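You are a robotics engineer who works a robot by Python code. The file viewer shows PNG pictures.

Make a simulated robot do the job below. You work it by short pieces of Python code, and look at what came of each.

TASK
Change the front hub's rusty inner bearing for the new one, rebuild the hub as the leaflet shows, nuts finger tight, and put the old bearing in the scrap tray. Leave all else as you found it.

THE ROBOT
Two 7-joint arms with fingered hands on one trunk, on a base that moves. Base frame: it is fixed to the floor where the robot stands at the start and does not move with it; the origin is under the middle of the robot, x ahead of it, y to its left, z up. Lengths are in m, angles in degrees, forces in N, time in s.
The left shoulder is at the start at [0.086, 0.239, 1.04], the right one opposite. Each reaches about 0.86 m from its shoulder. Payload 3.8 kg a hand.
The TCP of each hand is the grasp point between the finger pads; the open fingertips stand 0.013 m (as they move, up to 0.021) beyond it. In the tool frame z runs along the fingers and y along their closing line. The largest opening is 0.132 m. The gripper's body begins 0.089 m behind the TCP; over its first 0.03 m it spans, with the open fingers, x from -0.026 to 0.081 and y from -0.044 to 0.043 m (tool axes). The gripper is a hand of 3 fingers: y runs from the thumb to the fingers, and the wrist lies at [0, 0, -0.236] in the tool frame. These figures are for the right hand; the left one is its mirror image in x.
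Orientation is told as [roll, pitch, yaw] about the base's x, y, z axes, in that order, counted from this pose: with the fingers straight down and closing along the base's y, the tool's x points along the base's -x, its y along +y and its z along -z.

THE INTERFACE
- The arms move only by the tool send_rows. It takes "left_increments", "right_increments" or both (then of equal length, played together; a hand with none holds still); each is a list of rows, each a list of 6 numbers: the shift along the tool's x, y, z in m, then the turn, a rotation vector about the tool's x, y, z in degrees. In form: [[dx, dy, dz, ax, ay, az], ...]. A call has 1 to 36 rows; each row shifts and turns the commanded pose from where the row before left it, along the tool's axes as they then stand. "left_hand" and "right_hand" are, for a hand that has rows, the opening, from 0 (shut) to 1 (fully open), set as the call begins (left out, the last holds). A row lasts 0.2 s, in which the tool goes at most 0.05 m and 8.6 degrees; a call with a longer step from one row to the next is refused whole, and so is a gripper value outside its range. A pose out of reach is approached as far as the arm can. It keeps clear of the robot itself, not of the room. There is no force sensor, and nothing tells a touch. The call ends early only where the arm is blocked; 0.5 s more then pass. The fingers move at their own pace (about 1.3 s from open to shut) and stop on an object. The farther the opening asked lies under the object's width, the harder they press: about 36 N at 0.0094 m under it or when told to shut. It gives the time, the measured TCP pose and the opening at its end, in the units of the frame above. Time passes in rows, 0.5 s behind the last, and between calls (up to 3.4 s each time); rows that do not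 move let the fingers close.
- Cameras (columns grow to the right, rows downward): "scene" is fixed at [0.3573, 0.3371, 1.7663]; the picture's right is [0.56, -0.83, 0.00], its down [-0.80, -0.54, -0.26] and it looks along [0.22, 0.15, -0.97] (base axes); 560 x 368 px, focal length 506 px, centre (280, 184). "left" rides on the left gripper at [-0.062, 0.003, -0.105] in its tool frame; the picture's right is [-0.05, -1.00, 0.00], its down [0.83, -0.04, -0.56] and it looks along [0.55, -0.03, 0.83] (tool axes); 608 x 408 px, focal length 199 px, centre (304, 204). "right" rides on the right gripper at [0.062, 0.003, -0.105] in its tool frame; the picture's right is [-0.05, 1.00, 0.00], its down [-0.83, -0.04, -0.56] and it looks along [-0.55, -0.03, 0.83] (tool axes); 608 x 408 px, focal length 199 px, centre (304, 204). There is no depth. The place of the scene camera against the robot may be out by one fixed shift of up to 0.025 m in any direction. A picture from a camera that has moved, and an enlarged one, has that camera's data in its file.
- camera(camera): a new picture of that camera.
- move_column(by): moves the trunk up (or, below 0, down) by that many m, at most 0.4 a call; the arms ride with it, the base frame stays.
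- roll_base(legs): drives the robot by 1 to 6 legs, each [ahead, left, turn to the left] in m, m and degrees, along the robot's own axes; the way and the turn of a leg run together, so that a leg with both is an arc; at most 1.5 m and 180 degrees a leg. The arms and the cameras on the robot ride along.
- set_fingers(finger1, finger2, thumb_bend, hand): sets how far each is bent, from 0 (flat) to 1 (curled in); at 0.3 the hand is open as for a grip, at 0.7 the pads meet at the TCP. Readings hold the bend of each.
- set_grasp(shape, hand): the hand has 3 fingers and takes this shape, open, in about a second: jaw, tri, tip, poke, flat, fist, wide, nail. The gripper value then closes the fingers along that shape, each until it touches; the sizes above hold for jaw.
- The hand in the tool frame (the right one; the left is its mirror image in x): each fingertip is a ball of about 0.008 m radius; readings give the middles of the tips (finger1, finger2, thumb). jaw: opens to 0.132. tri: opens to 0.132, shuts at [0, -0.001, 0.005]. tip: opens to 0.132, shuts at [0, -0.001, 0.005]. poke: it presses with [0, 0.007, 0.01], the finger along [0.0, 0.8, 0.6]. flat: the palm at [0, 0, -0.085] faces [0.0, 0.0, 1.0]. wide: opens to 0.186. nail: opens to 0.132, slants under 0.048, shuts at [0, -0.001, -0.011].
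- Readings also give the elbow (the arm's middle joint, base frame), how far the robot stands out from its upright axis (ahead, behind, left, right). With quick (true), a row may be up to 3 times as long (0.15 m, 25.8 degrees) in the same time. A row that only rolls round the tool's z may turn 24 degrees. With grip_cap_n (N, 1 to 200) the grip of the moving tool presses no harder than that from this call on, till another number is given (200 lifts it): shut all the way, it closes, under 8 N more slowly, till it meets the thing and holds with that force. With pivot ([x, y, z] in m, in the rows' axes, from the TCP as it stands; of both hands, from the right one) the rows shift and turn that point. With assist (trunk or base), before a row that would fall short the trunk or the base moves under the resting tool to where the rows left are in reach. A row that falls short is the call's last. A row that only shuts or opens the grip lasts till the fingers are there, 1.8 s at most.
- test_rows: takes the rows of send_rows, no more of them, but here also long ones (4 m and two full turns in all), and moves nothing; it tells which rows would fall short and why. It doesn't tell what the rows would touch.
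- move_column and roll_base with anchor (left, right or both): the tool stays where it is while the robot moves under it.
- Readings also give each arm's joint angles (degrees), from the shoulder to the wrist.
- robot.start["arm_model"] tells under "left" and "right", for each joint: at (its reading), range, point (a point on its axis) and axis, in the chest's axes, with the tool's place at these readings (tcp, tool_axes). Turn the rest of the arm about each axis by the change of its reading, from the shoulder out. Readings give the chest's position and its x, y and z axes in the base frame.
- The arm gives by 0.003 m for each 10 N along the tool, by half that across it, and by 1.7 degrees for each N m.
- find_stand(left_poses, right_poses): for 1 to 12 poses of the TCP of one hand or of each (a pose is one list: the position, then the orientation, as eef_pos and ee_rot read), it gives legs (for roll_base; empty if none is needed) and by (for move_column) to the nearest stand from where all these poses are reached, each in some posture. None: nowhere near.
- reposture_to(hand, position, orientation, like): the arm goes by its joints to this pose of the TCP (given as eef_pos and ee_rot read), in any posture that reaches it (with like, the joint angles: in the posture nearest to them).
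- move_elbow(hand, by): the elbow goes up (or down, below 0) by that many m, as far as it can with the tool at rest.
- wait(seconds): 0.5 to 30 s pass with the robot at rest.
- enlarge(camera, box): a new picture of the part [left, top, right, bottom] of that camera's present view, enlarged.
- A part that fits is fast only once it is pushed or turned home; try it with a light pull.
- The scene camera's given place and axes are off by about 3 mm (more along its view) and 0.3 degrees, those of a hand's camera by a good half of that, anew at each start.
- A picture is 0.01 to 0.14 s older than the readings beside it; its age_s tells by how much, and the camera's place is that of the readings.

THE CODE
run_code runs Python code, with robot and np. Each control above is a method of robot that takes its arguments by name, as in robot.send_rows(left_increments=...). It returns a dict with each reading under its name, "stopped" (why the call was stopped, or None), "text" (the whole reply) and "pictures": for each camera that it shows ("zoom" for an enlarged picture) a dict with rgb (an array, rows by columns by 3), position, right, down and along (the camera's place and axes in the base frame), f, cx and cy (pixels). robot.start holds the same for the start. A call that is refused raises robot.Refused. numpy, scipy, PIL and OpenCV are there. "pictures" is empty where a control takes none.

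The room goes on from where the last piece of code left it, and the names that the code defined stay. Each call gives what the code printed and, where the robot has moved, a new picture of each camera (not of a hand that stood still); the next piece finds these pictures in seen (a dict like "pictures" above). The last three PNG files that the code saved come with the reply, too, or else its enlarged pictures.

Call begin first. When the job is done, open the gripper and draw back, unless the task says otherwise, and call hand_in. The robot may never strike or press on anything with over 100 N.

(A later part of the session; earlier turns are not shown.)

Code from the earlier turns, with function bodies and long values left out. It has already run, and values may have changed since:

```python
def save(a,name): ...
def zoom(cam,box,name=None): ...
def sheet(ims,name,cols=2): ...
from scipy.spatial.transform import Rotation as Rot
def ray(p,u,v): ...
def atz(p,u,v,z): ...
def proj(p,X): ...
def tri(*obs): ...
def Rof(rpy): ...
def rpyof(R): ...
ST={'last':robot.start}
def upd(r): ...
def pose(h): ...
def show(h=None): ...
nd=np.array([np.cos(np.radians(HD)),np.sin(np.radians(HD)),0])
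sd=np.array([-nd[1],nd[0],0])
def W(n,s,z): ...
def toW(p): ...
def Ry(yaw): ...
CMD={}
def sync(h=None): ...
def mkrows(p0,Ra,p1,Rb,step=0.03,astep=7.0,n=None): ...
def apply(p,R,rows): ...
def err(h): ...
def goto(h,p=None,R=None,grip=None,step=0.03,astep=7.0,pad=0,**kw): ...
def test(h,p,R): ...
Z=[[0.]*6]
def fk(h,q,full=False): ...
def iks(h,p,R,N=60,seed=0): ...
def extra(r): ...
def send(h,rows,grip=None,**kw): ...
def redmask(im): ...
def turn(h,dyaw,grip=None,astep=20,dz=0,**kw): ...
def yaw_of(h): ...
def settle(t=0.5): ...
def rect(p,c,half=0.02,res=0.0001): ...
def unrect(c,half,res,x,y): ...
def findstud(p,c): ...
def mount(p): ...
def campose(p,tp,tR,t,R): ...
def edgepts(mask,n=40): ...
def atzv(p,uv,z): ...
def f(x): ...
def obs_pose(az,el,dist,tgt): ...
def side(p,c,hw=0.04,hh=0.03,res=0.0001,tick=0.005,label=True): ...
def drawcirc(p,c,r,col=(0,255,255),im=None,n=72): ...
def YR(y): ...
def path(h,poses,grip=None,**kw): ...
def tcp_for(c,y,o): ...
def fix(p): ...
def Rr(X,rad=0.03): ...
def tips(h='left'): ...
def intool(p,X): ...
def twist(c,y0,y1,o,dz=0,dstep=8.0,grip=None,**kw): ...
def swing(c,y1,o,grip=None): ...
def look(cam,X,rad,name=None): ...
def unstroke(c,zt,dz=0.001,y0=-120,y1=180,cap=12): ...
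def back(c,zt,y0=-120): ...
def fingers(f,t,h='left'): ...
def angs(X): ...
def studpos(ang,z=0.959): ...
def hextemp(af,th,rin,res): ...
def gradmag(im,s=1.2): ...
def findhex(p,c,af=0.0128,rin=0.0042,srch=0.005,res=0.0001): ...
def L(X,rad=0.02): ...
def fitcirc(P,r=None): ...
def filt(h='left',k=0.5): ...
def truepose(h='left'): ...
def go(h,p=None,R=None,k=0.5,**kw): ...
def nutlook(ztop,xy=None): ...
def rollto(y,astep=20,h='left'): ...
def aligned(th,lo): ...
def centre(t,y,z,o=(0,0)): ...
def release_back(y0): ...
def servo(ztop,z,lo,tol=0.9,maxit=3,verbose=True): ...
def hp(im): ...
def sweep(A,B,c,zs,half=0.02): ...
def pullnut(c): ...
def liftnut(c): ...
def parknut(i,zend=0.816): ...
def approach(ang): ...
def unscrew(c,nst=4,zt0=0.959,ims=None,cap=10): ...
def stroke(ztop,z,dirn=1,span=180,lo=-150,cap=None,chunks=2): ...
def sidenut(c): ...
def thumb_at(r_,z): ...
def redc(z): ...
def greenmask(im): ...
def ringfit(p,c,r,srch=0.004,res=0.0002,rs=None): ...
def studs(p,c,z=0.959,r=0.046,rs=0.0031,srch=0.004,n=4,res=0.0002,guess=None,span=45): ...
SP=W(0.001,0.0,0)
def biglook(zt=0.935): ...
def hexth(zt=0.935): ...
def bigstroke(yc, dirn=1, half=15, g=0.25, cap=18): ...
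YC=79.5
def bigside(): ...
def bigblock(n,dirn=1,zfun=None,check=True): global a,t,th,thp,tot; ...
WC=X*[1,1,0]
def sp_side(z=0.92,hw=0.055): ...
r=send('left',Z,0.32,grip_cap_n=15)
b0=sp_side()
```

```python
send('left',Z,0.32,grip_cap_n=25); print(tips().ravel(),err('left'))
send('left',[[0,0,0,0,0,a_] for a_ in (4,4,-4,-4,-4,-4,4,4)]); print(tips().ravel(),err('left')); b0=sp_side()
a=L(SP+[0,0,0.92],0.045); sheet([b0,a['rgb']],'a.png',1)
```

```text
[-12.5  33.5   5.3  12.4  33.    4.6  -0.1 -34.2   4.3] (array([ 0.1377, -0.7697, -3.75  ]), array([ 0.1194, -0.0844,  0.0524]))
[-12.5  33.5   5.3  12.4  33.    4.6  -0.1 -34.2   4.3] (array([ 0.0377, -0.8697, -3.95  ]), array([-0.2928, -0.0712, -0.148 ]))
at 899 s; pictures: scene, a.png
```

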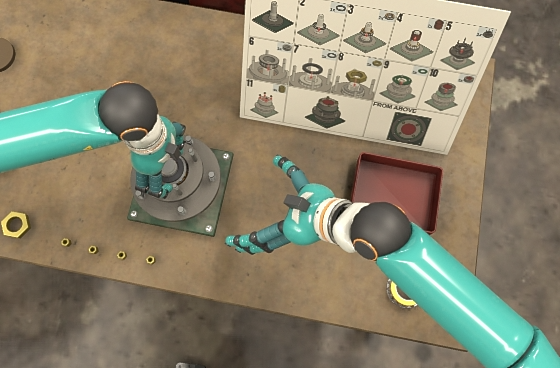

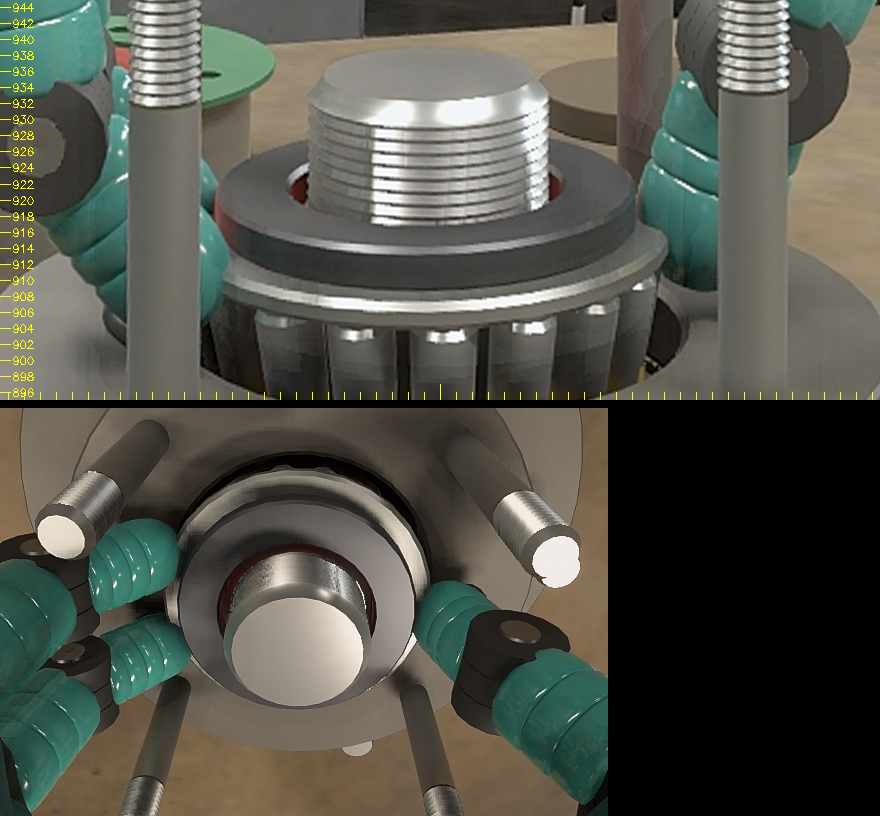

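```python
goto('left',CMD['left'][0]+[0,0,0.005],step=0.0015); print(tips().ravel(),err('left')); save(sp_side(),'a.png')
```

```text
[-12.5  33.5   5.3  12.4  33.    4.6  -0.1 -34.2   4.3] (array([-0.0623, -0.9697, -2.25  ]), array([-0.2161,  0.0478, -0.2487]))
at 901 s; pictures: scene, left, a.png
```

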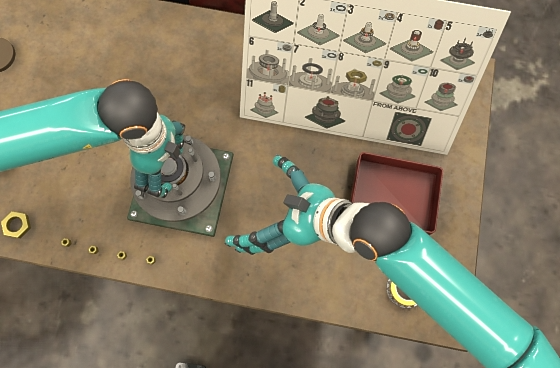

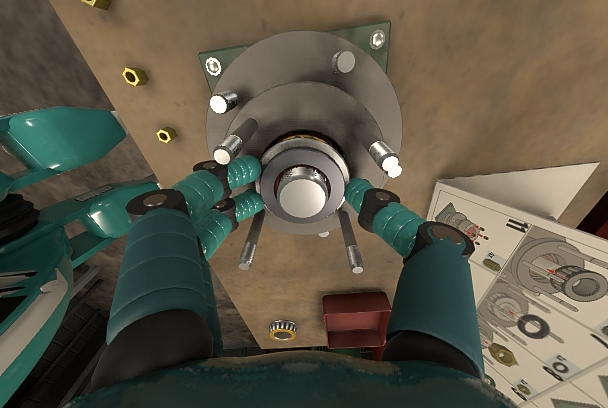

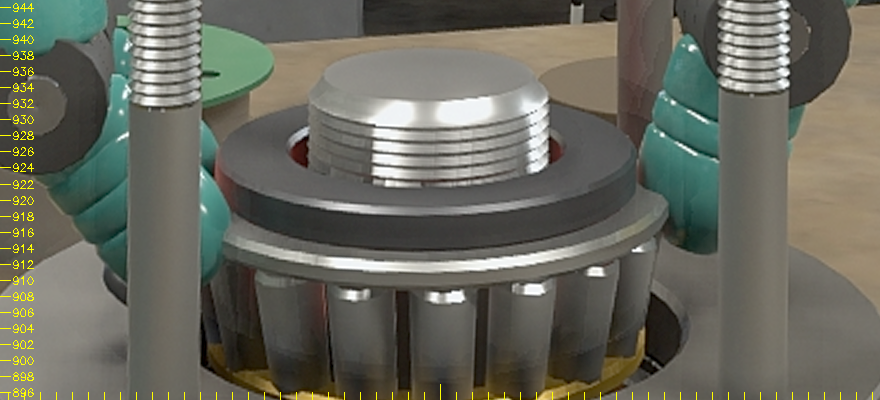

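```python
filt('left',0.8); goto('left',CMD['left'][0]+[0,0,0.036],step=0.003); print(tips().ravel(),err('left'),pose('left')[0]); filt()
b=side(Rr(SP+[0,0,0.945],0.04),SP+[0,0,0.945],0.055,0.035,0.000125,0.002); a=L(CMD['left'][0],0.04); sheet([b,a['rgb']],'a.png',1)
```

```text
[-12.5  33.5   5.3  12.4  33.    4.6  -0.1 -34.2   4.3] (array([-2.2125,  0.1061, -1.55  ]), array([-0.141 , -0.0114,  0.0502])) [0.4766 0.6447 0.964 ]
at 903 s; pictures: scene, left, a.png
```

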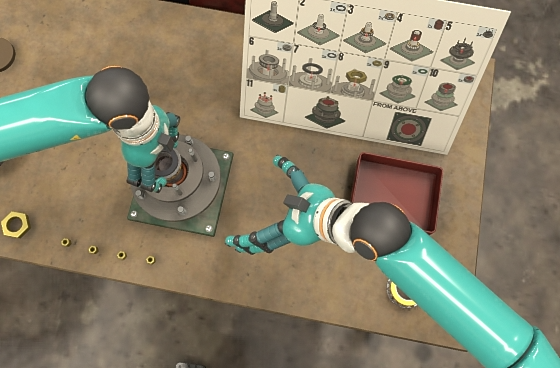

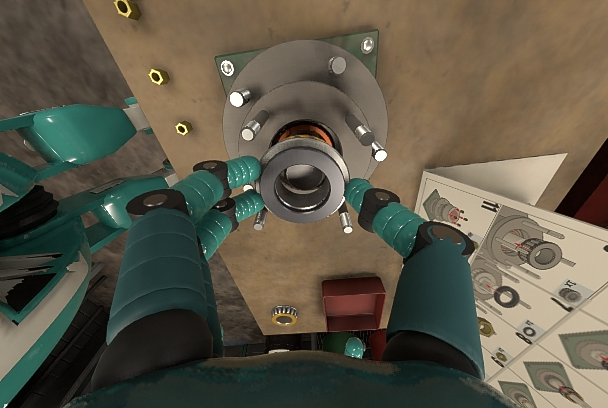

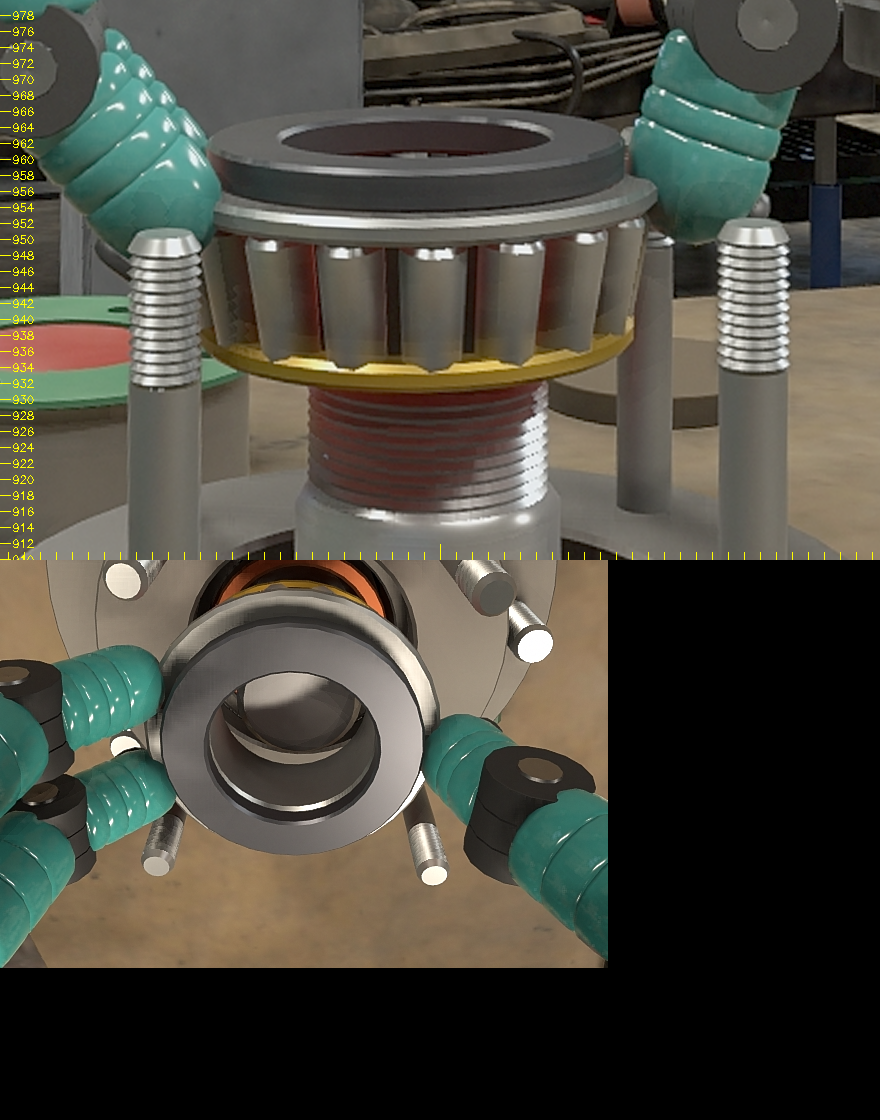

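```python
go('left',CMD['left'][0]+[0,0,0.045],step=0.008); OB=W(-0.135,0.385,0)
go('left',OB+[0,0,1.0],YR(90),step=0.02); go('left',OB+[0,0,0.85],step=0.02); go('left',OB+[0,0,0.83],step=0.006); ims=[]
for z in (0.826,0.823):
    goto('left',OB+[0,0,z],step=0.002); print(err('left'),tips().ravel()); ims.append(side(Rr(OB+[0,0,0.815],0.03),OB+[0,0,0.815],0.05,0.025,0.00016,0.005))
sheet(ims,'a.png')
```

```text
(array([0.4144, 1.2667, 0.8   ]), array([-0.0875, -0.05  , -0.0125])) [-12.5  33.5   5.3  12.4  33.    4.6  -0.1 -34.2   4.3]
(array([-0.1856,  0.5667,  0.7   ]), array([-0.0875, -0.05  , -0.0125])) [-12.5  33.5   5.3  12.4  33.    4.6  -0.1 -34.2   4.3]
at 914 s; pictures: scene, left, a.png
```

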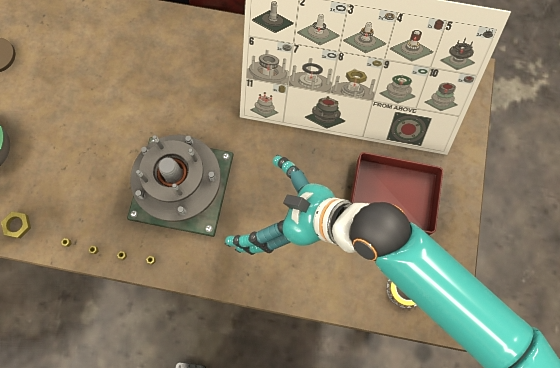

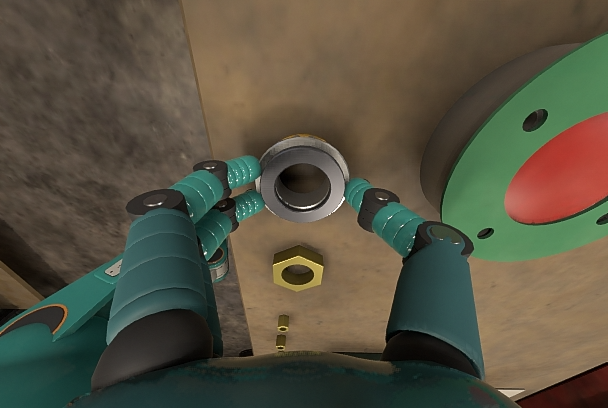

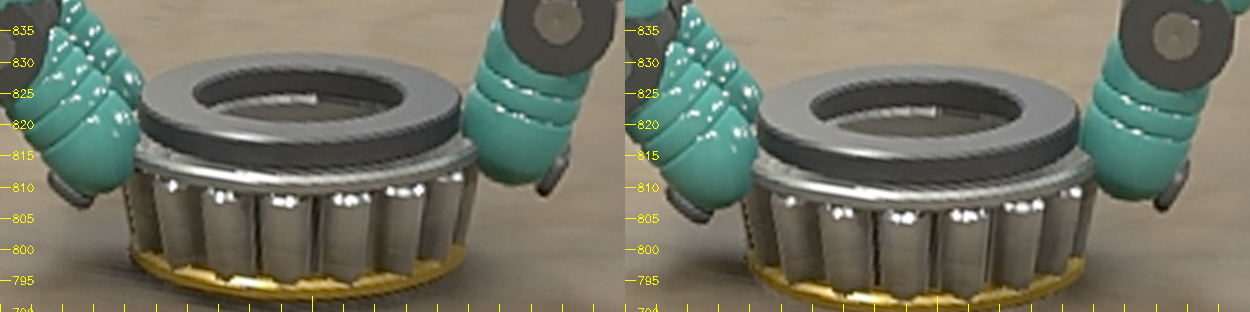

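```python
goto('left',OB+[0,0,0.8215],step=0.002); print(err('left')); ims=[side(Rr(OB+[0,0,0.815],0.03),OB+[0,0,0.812],0.05,0.025,0.00016,0.005)]
send('left',Z,0.56); filt(); OB_PUT=truepose()[0].copy(); go('left',OB+[0,0,0.86],step=0.012); ims.append(side(Rr(OB+[0,0,0.815],0.03),OB+[0,0,0.812],0.05,0.025,0.00016,0.005)); sheet(ims,'a.png')
go('left',OB+[0,0,1.0],step=0.04); go('left',SP+[0,0,1.0],YR(YC),step=0.035,grip=1.0)
a=L(SP+[0,0,0.90],0.09); save(a['rgb'],'b.png'); print(studs(a,SP)[1:],studs(a,SP,z=0.885,r=0.070,rs=0.005,n=5,srch=0.003)[1:])
save(side(Rr(SP+[0,0,0.88],0.09),SP+[0,0,0.88],0.11,0.09,0.00025,0.01),'c.png')
```

```text
(array([-0.0856,  0.4667,  2.1   ]), array([ 0.1356, -0.0653,  0.0876]))
(35.0, 0.8778915405273438) (61.75, 0.25654181838035583)
at 921 s; pictures: scene, left, a.png, b.png, c.png
```

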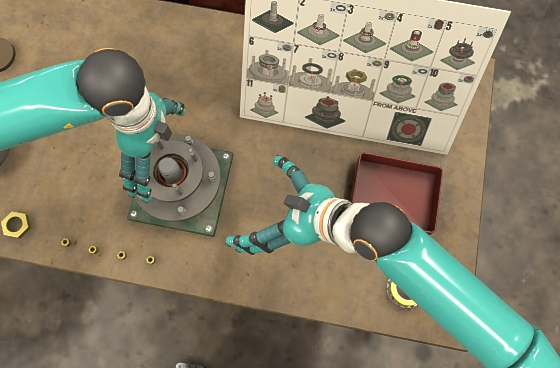

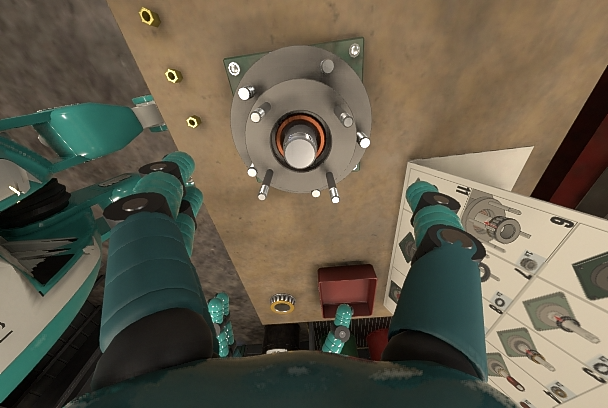

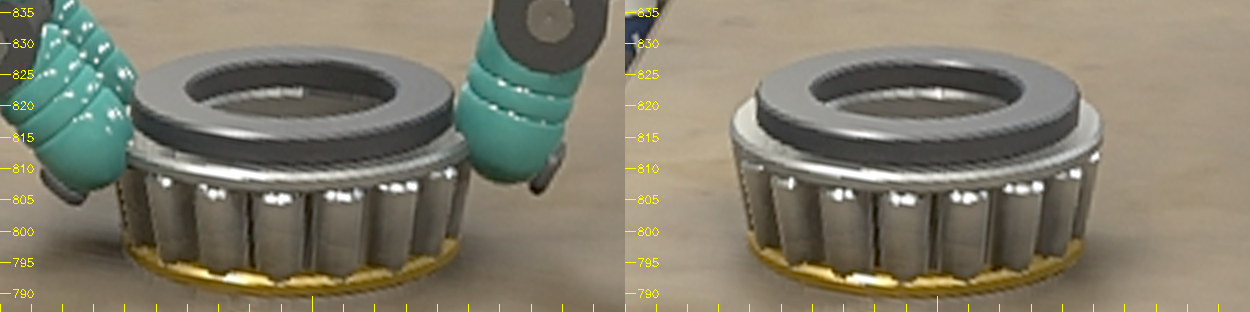

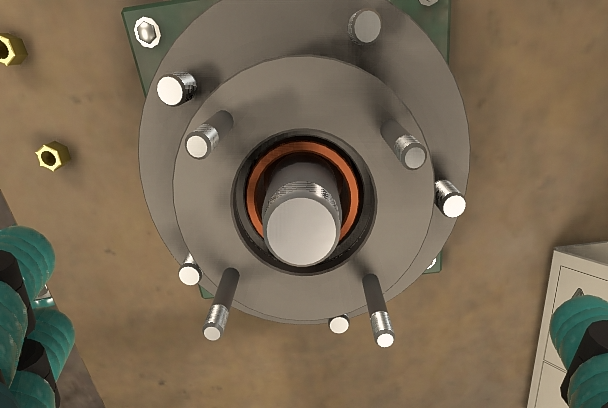

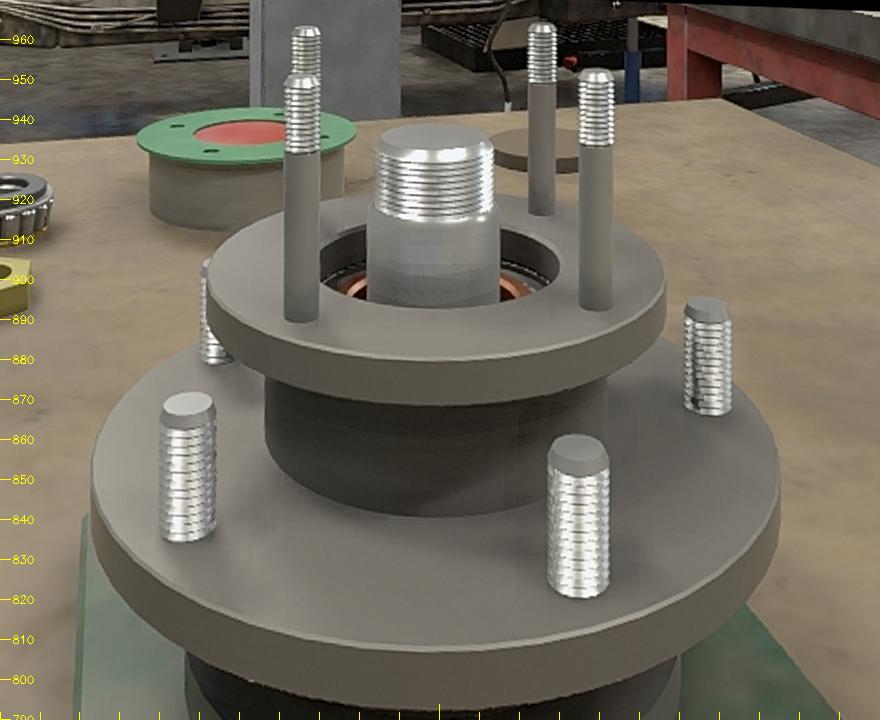

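```python
TOL={'p':8,'a':4}
def send(h,rows,grip=None,**kw):
    for i in range(0,len(rows),36):
        a={h+'_increments':rows[i:i+36]}
        if grip is not None and i==0: a[h+'_hand']=float(grip)
        r=upd(robot.send_rows(**a,**kw))
        CMD[h]=apply(*CMD[h],rows[i:i+36])
        if extra(r): print('NOTE',extra(r))
        e,ea=err(h)
        if r['stopped'] or np.linalg.norm(e)>TOL['p'] or np.linalg.norm(ea)>TOL['a'] or any('out of reach' in l for l in extra(r)):
            print('SHORT',e,ea); sync(h); raise RuntimeError('fell short / stopped')
    return r
X,an,sc=studs(a,SP); X2,s2,_=ringfit(a,SP+[0,0,0.902],0.056,rs=[0.056,0.0305]); print(toW(X),toW(X2),s2)
HB=(X+X2)/2*[1,1,0]
go('left',HB+[0,0,0.93],YR(80),step=0.02); go('left',HB+[0,0,0.899],step=0.008); print(err('left'))
r=send('left',Z,0.66,grip_cap_n=200); settle(); print(r['left_grip_width'],tips().ravel(),err('left')); HUB_GRIP=truepose()[0].copy()
def hubside(z=0.88,c=None): c=SP if c is None else c; return side(Rr(c+[0,0,z],0.09),c+[0,0,z],0.11,0.08,0.00033,0.01)
b0=hubside(); TOL['p']=16
goto('left',CMD['left'][0]+[0,0,0.012],step=0.002); print(tips().ravel(),err('left')); sheet([b0,hubside()],'a.png')
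```

```text
[0.0004 0.0006 0.959 ] [ 0.0001 -0.0017  0.902 ] 1.6512924432754517
(array([-1.2725, -0.0713,  1.4   ]), array([ 0.1889, -0.6239, -0.1517]))
0.1029 [-12.6  54.7   4.5  11.3  53.2   5.4   0.3 -65.    3.5] (array([ 0.2275, -1.3713,  1.3   ]), array([ 0.2199, -1.2314, -0.1524]))
[-12.6  54.7   4.5  12.2  53.1   7.    0.3 -65.    3.5] (array([  0.1275,  -0.4713, -10.5   ]), array([ 0.1036, -0.233 ,  0.0495]))
at 927 s; pictures: scene, left, a.png
```

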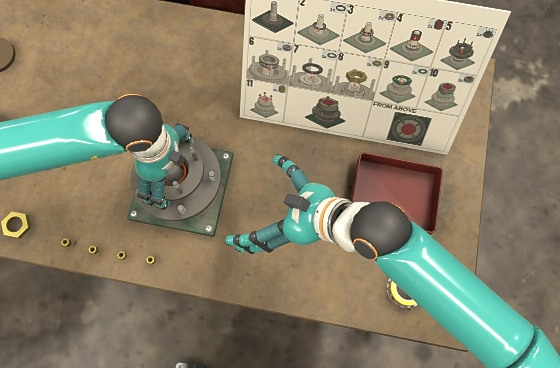

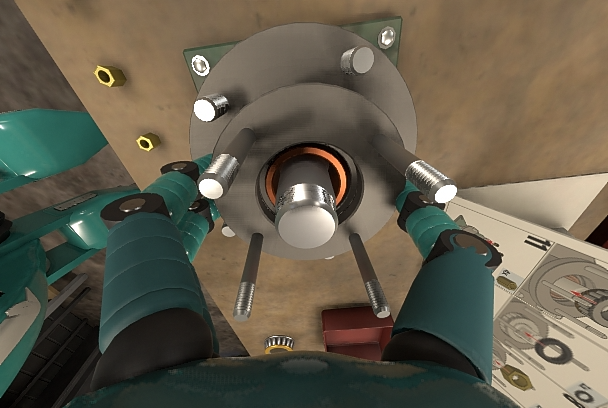

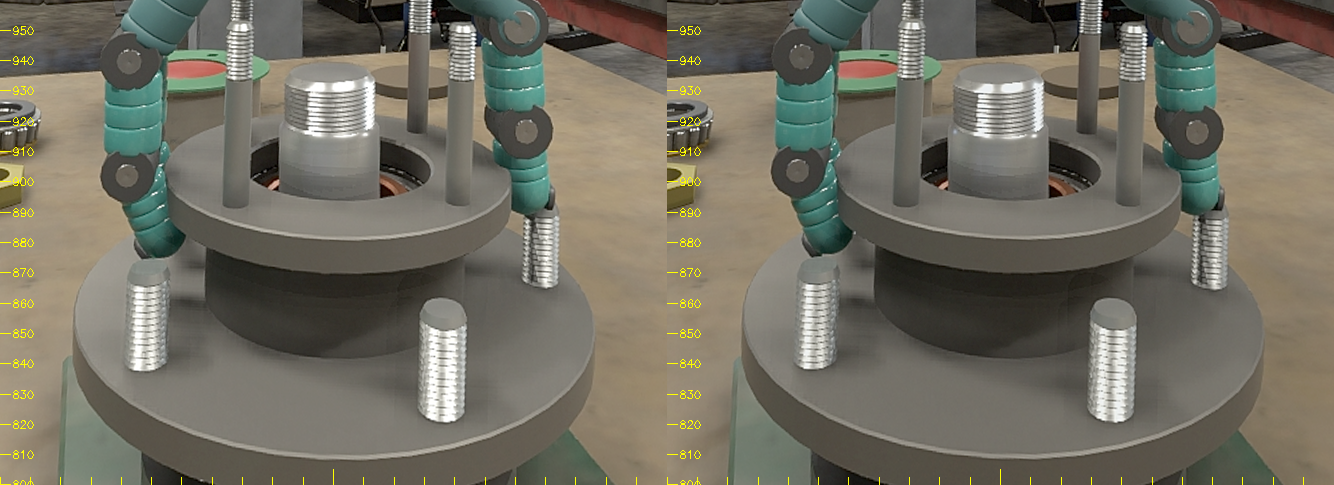

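```python
goto('left',CMD['left'][0]-[0,0,0.010],step=0.002); send('left',Z,1.0); go('left',CMD['left'][0]+[0,0,0.03],k=0.8,step=0.008); print(err('left'))
for uv in [(365,25),(173,90),(189,272),(339,325),(454,205)]: print([angs(atz(a,*uv,z)) for z in (0.882,0.886)])
a2=L(SP+[0,0,0.90],0.08); print(studs(a2,SP),ringfit(a2,SP+[0,0,0.902],0.056,rs=[0.056,0.0305])[:2],SP); save(a2['rgb'],'a.png')
```

```text
(array([ 0.1055, -0.3143, -0.52  ]), array([-0.0141,  0.1096,  0.0704]))
[(62.1, 70.21), (62.38, 70.0)]
[(134.64, 69.82), (133.91, 69.22)]
[(-153.54, 72.42), (-154.26, 70.48)]
[(-82.41, 74.91), (-82.15, 72.53)]
[(-11.48, 72.43), (-10.6, 71.12)]
(array([0.4804, 0.6454, 0.959 ]), 35.25, 0.7292259931564331) (array([0.4787, 0.6436, 0.902 ]), 1.5805919170379639) [0.479  0.6456 0.    ]
at 931 s; pictures: scene, left, a.png
```

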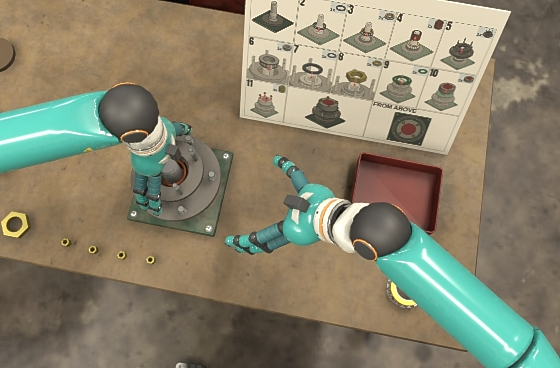

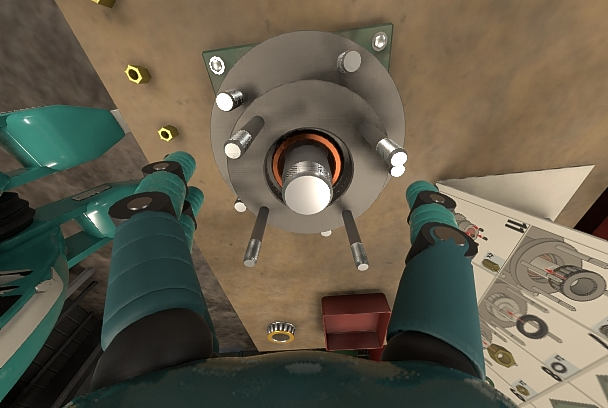

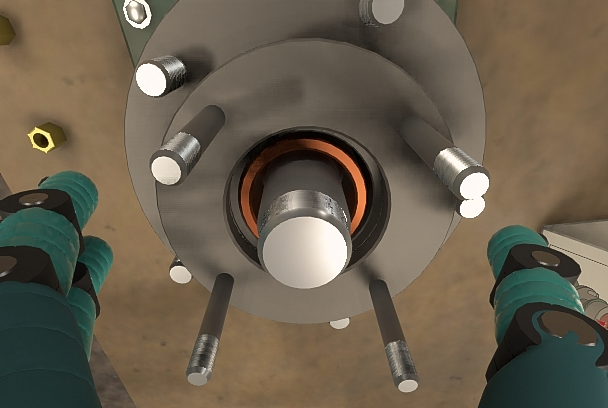

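```python
HB=W(0.0012,-0.0008,0); YH=92.5
go('left',HB+[0,0,0.925],YR(YH)); go('left',HB+[0,0,0.905],step=0.007); goto('left',HB+[0,0,0.897],step=0.003); print(err('left'),tips().ravel())
r=send('left',Z,0.62,grip_cap_n=200); settle(); print(r['left_grip_width'],tips().ravel(),err('left')); HUB_GRIP=truepose()[0].copy()
b0=hubside(); a=L(SP+[0,0,0.90],0.08); sheet([b0,a['rgb']],'a.png')
```

```text
(array([ 0.4822, -0.7786, -0.9   ]), array([ 0.0439, -0.0346, -0.0251])) [-12.1  73.8   6.6  11.8  73.7   5.1   0.2 -74.9   4.1]
0.1017 [-12.2  56.3   5.1  12.3  54.2   5.3  -0.3 -60.1   5.2] (array([ 1.4822, -0.4786, -1.    ]), array([ 0.1664, -0.5296, -0.0254]))
at 935 s; pictures: scene, left, a.png
```

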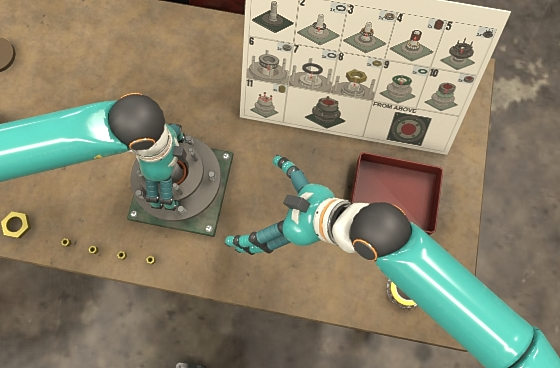

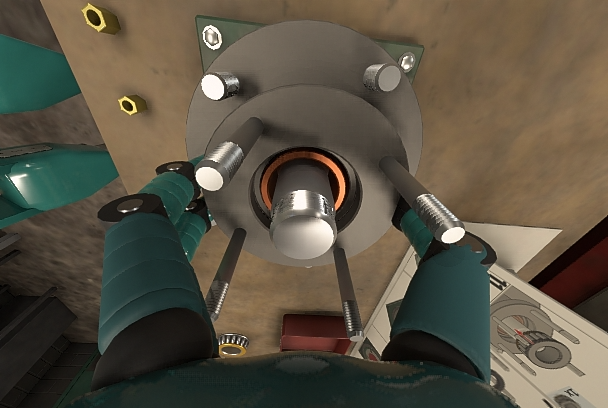

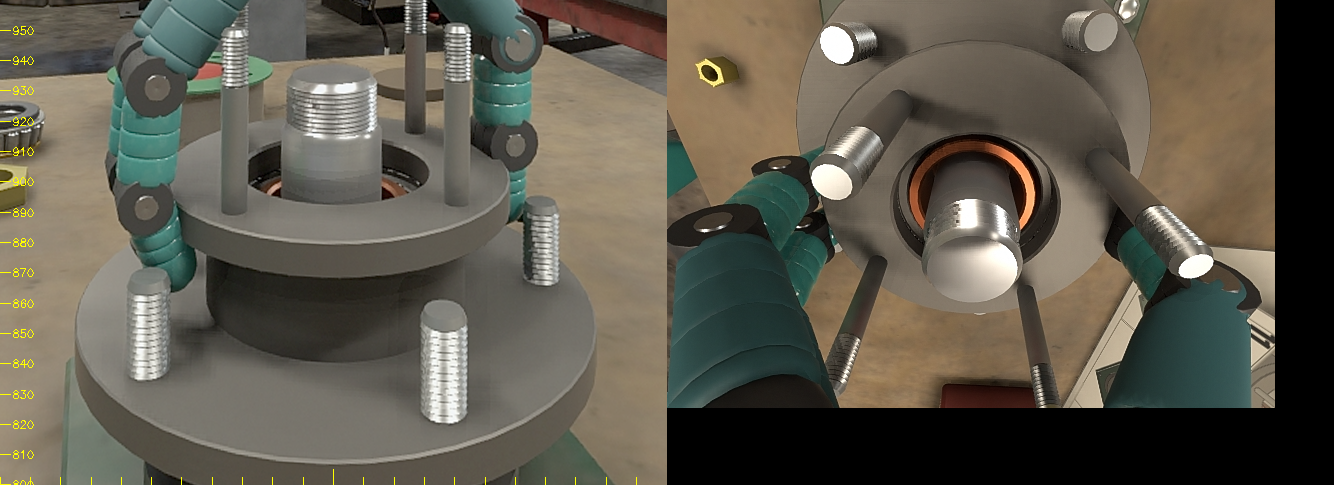

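```python
TOL['p']=20
for k in range(4):
    goto('left',CMD['left'][0]+[0,0,0.005],step=0.0025); e=err('left'); print(k,pose('left')[0],e,tips()[:,1])
    if e[0][2]<-15: break
sheet([b0,hubside()],'a.png')
```

```text
0 [0.4795 0.645  0.8947] (array([-0.0178,  0.0214, -7.3   ]), array([ 0.2143, -0.3965, -0.0257])) [ 56.3  54.2 -59.7]
1 [0.4796 0.6442 0.8973] (array([ 0.0822, -0.7786, -9.7   ]), array([ 0.0439, -0.0346, -0.1251])) [ 56.3  54.2 -59.6]
2 [0.4799 0.6453 0.9   ] (array([  0.3822,   0.3214, -12.    ]), array([-0.036 ,  0.3699, -0.0242])) [ 56.3  54.2 -59.6]
3 [0.4808 0.6466 0.9177] (array([1.2822, 1.6214, 0.7   ]), array([ 0.1771, -0.0823,  0.0746])) [ 56.3  55.2 -62.6]
at 938 s; pictures: scene, left, a.png
```

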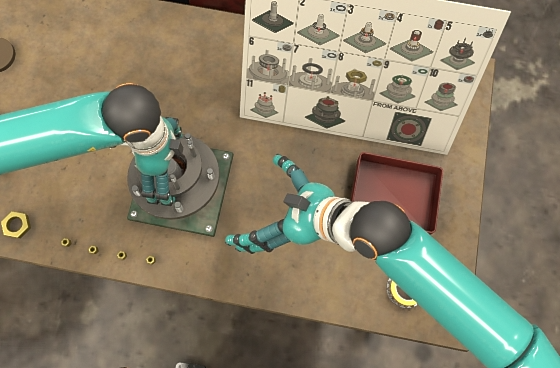

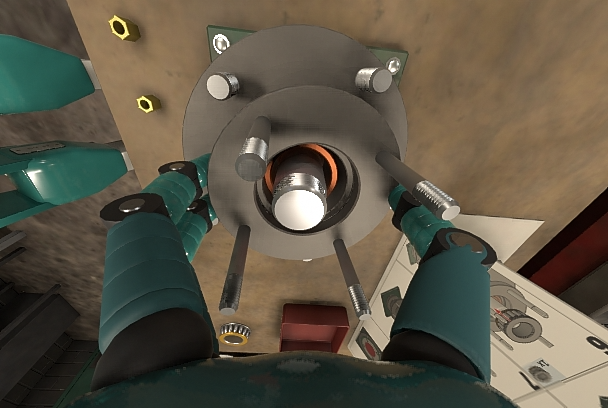

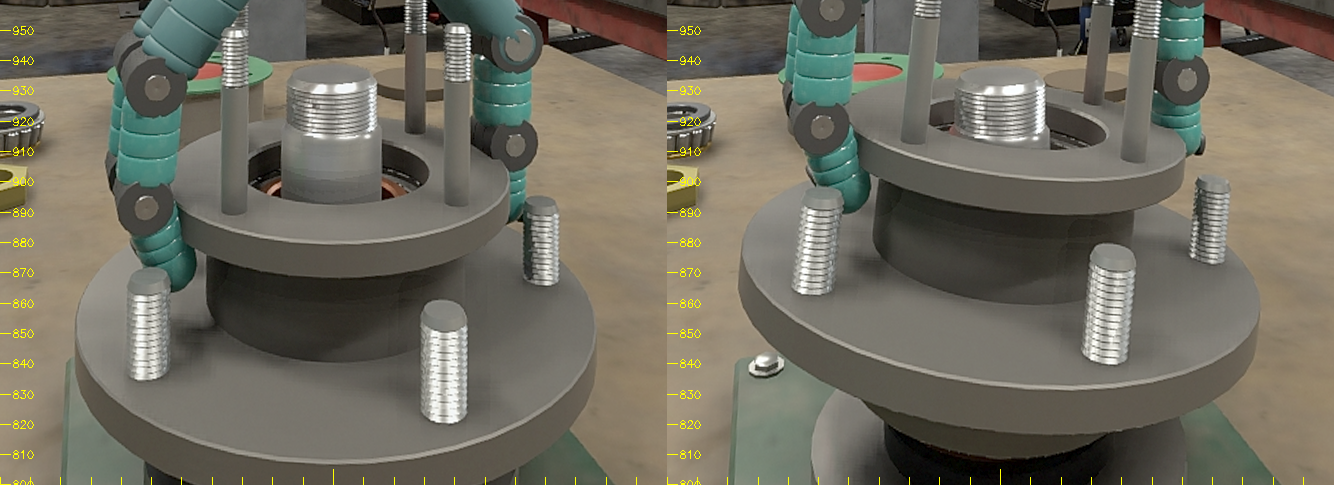

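```python
for k in range(3):
    goto('left',CMD['left'][0]-[0,0,0.005],step=0.0017); print(pose('left')[0],err('left'),tips()[:,1])
b0=hubside(); save(b0,'a.png')
```

```text
[0.4809 0.6452 0.9124] (array([1.3822, 0.2214, 0.4   ]), array([ 0.39  , -0.5348, -0.0266])) [ 55.   55.2 -62.6]
[0.4797 0.6459 0.911 ] (array([0.1822, 0.9214, 4.    ]), array([ 0.3847, -0.7584, -0.0263])) [ 55.   55.2 -62.6]
[0.4805 0.6453 0.9104] (array([0.9822, 0.3214, 8.4   ]), array([ 0.5072, -1.2533, -0.0259])) [ 56.1  55.2 -61.1]
at 940 s; pictures: scene, left, a.png
```

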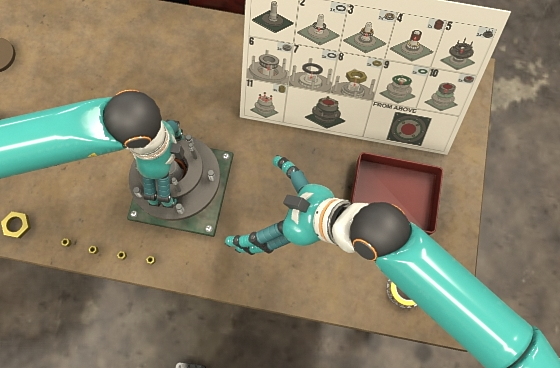

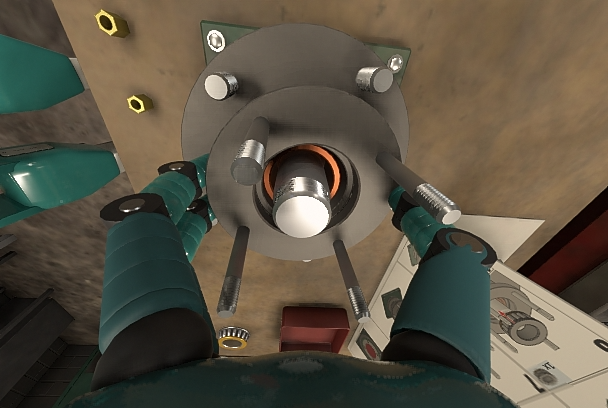

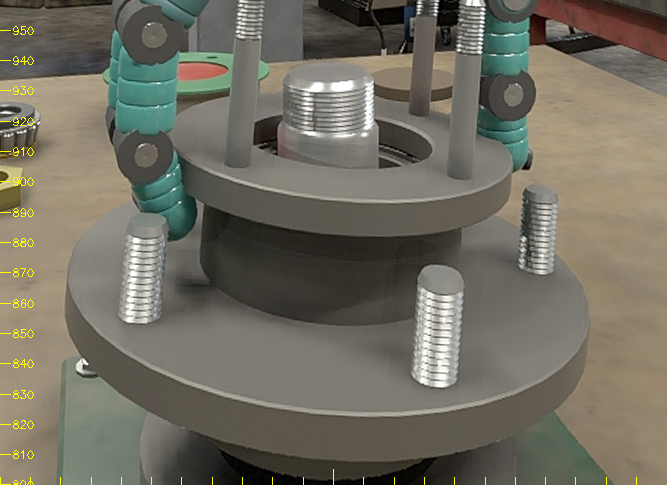

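```python
goto('left',CMD['left'][0]+[0,0,0.012],step=0.003); print(pose('left')[0],err('left'),tips()[:,1]); filt()
def hubpose(a,c0):
    """pose of the hub from the four stud tops and the flange's edge"""
    return None
b0=hubside()
ax=np.cos(np.radians(75))*nd+np.sin(np.radians(75))*sd
Rn=Rot.from_rotvec(-np.radians(4.0)*ax).as_matrix()@CMD['left'][1]
goto('left',None,Rn,astep=1.5); print(pose('left')[0],err('left'),tips()[:,1]); b1=hubside(); sheet([b0,b1],'a.png')
```

```text
[0.4809 0.6448 0.9129] (array([ 1.3822, -0.1786, -1.1   ]), array([ 0.3474, -0.4444, -0.0264])) [ 54.7  55.2 -61.9]
[0.476  0.6425 0.9149] (array([-4.2089, -2.3893,  1.45  ]), array([-0.2417, -0.5097, -0.3734])) [ 46.1  45.1 -33. ]
at 943 s; pictures: scene, left, a.png
```

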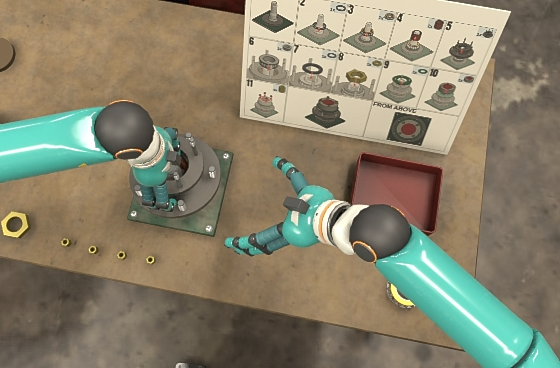

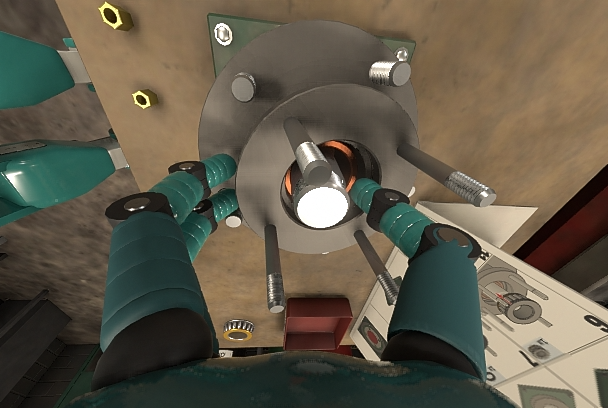

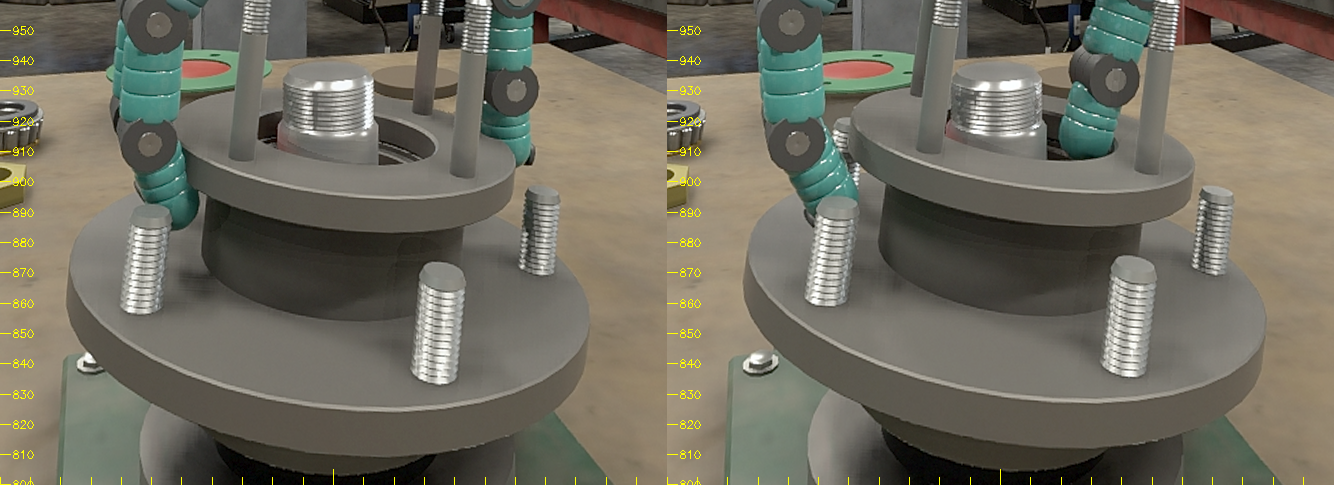

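```python
goto('left',CMD['left'][0]+[0,0,0.004],step=0.002); send('left',Z,1.0); print(tips()[:,1],err('left')); filt('left',0.8)
go('left',HB+[0,0,0.95],YR(YH),step=0.008,astep=2); go('left',HB+[0,0,0.99])
HV=[L(SP+[0,0,0.92],0.085)]; rb=Rr(SP+[0,0,0.90],0.085)
rollto(0,23); filt(); HV.append(L(SP+[0,0,0.92],0.085))
sheet([HV[0]['rgb'],HV[1]['rgb'],rb['rgb'],hubside(0.86)[:408,:608]],'a.png')
```

```text
[ 74.   73.8 -47.9] (array([-16.6089,  -8.8893,   4.75  ]), array([-0.7723,  1.3388, -0.4119]))
at 953 s; pictures: scene, left, a.png
```

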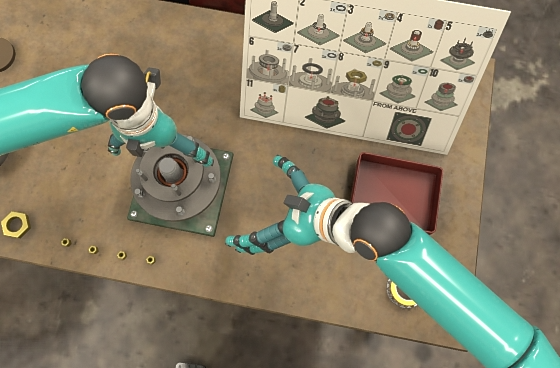

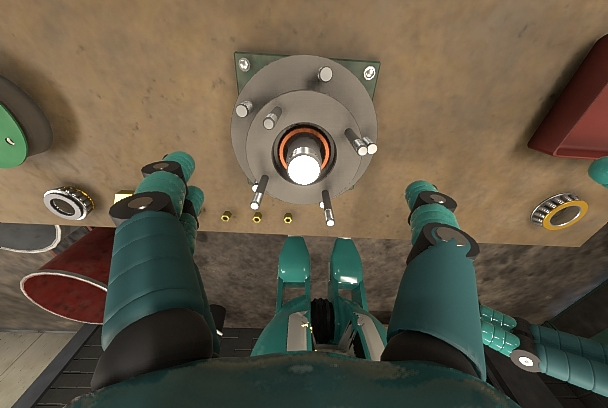

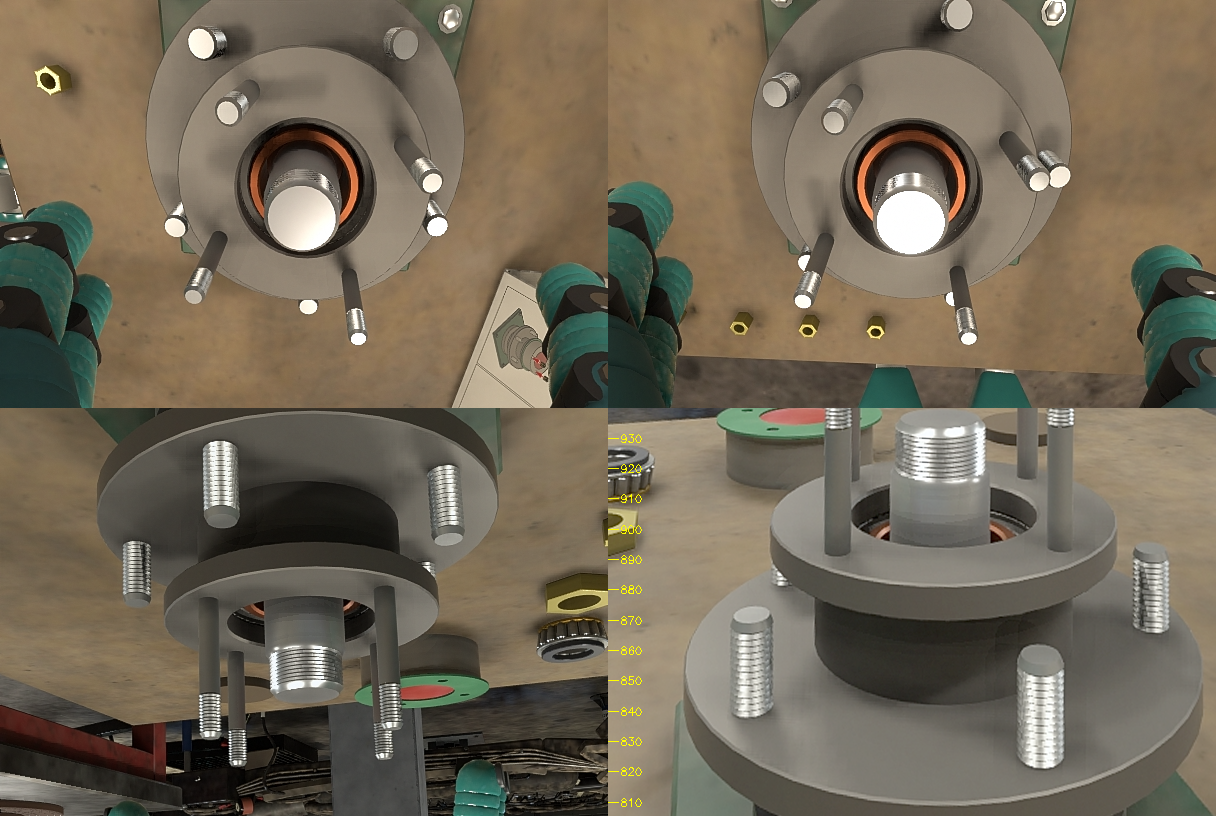

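```python
for v in HV:
    X,an,sc=studs(v,SP); Y,s2,_=ringfit(v,SP+[0,0,0.936],0.013); X2,s3,_=ringfit(v,SP+[0,0,0.902],0.056,rs=[0.056,0.0305]); X3,an5,s5=studs(v,SP,z=0.887,r=0.070,rs=0.005,n=5,srch=0.003)
    print(toW(X)*1000,an,round(sc,2),'spindle',toW(Y)*1000,round(s2,2),'flange',toW(X2)*1000,round(s3,2),'wheel',toW(X3)*1000,an5,round(s5,2))
print(ST['last']['robot x, y, heading'])
q=Rr(SP+[0,0,0.83],0.06); save(side(q,SP+[0,0,0.82],0.1,0.05,0.0002,0.005),'a.png')
```

```text
[  0.   -0.8 959. ] 32.25 0.9 spindle [ -1.3  -0.9 936. ] 2.37 flange [ -2.1  -2.5 902. ] 1.62 wheel [  0.8  -2.2 887. ] 59.0 0.25
[  0.   0. 959.] 32.25 0.85 spindle [ -1.5   0.1 936. ] 2.48 flange [ -1.9   1.7 902. ] 1.65 wheel [ -1.   -2.6 887. ] 61.0 0.28
[0.0466, 0.3722, 22.5]
at 953 s; pictures: a.png
```

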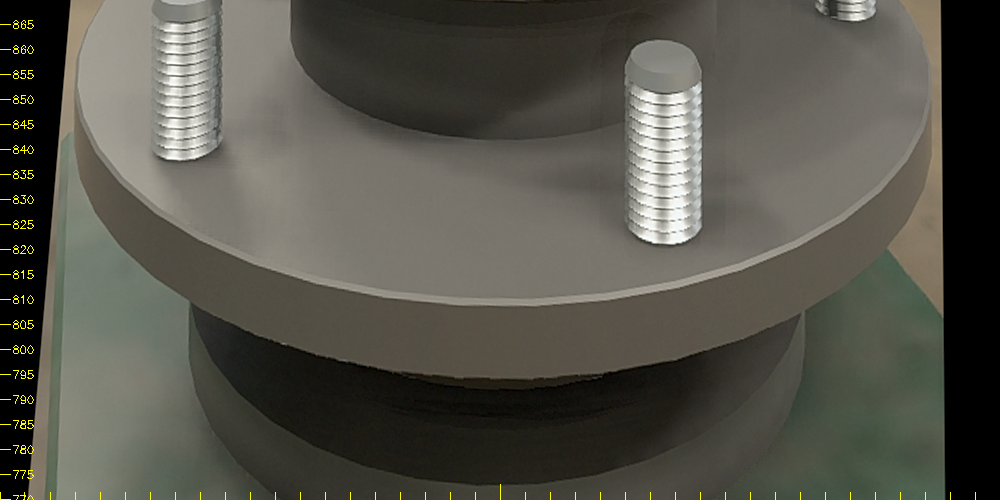

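```python
HB=W(-0.0002,-0.0005,0); YH=-7.2
go('left',HB+[0,0,0.93],YR(YH),step=0.02); go('left',HB+[0,0,0.905],step=0.007); goto('left',HB+[0,0,0.891],step=0.003); print(err('left'),tips().ravel())
r=send('left',Z,0.62,grip_cap_n=200); settle(); print(r['left_grip_width'],tips().ravel(),err('left')); HUB_GRIP=truepose()[0].copy()
b0=hubside(); a=L(SP+[0,0,0.90],0.08)
for k in range(2):
    goto('left',CMD['left'][0]+[0,0,0.005],step=0.0017); e=err('left'); print(k,pose('left')[0],e,tips()[:,1])
sheet([b0,hubside()],'a.png')
```

```text
(array([-0.4105, -1.115 , -1.    ]), array([-0.0858,  0.0277,  0.0748])) [-12.8  74.    5.8  12.3  73.8   6.   -0.5 -75.5   4.3]
0.0942 [-11.9  55.2   3.7  11.5  52.9   4.9   0.  -56.8   3.4] (array([ 0.7895, -0.515 , -1.8   ]), array([0.0104, 0.0548, 0.075 ]))
0 [0.4789 0.6443 0.8897] (array([ 0.7895, -0.415 , -6.3   ]), array([-0.113 ,  0.1239,  0.0749])) [ 55.2  52.9 -57.6]
1 [0.4776 0.6454 0.8905] (array([ -0.5105,   0.685 , -10.5   ]), array([-0.1821,  0.0005,  0.0746])) [ 55.2  52.9 -57.6]
at 961 s; pictures: scene, left, a.png
```

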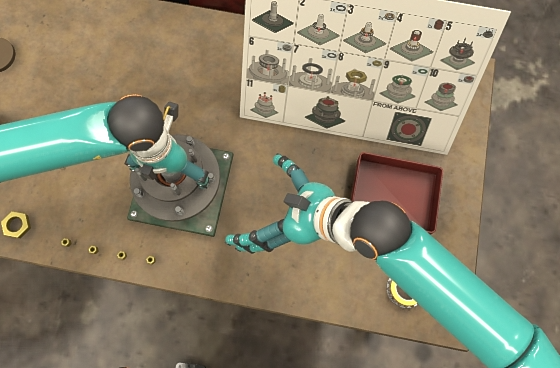

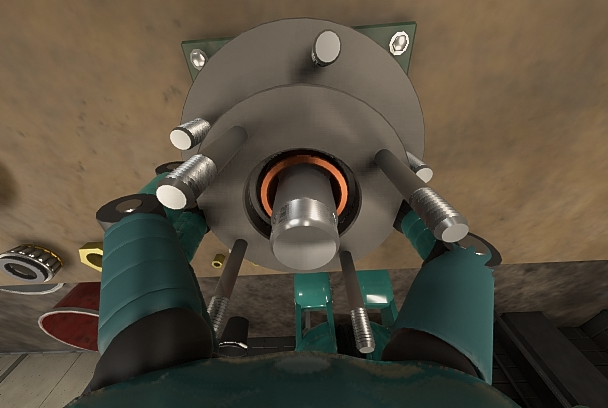

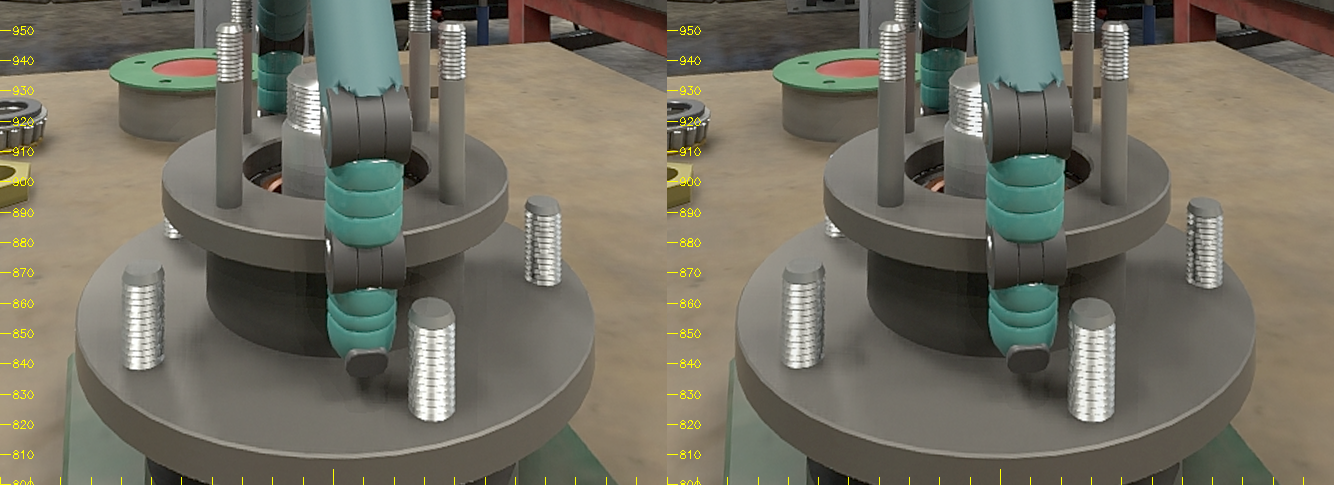

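```python
for k in range(5):
    goto('left',CMD['left'][0]+[0,0,0.002],step=0.001); e=err('left'); print(k,pose('left')[0],e,tips()[:,1])
    if e[0][2]>-4 or e[0][2]<-16: break
b0=hubside(); settle(1.5); print(pose('left')[0],err('left'),tips()[:,1]); sheet([b0,hubside()],'a.png')
```

```text
0 [0.4781 0.6456 0.8909] (array([ -0.0105,   0.885 , -12.1   ]), array([-0.2364,  0.193 ,  0.0749])) [ 54.6  52.9 -57.6]
1 [0.4784 0.6469 0.8922] (array([  0.2895,   2.185 , -12.8   ]), array([-0.2364,  0.193 ,  0.0749])) [ 54.6  52.9 -57.6]
2 [0.4786 0.6456 0.8937] (array([  0.4895,   0.885 , -13.3   ]), array([ 0.0255,  0.3707, -0.0251])) [ 54.6  52.9 -57.6]
3 [0.477  0.6437 0.8967] (array([ -1.1105,  -1.015 , -12.3   ]), array([-0.0983,  0.4398,  0.0749])) [ 54.6  52.9 -57.6]
4 [0.4775 0.645  0.8969] (array([ -0.6105,   0.285 , -14.1   ]), array([-0.0983,  0.4398,  0.0749])) [ 54.6  52.9 -57.6]
[0.4776 0.6448 0.8966] (array([ -0.5105,   0.085 , -14.4   ]), array([-0.0983,  0.4398,  0.0749])) [ 54.6  52.9 -57.6]
at 965 s; pictures: scene, left, a.png
```

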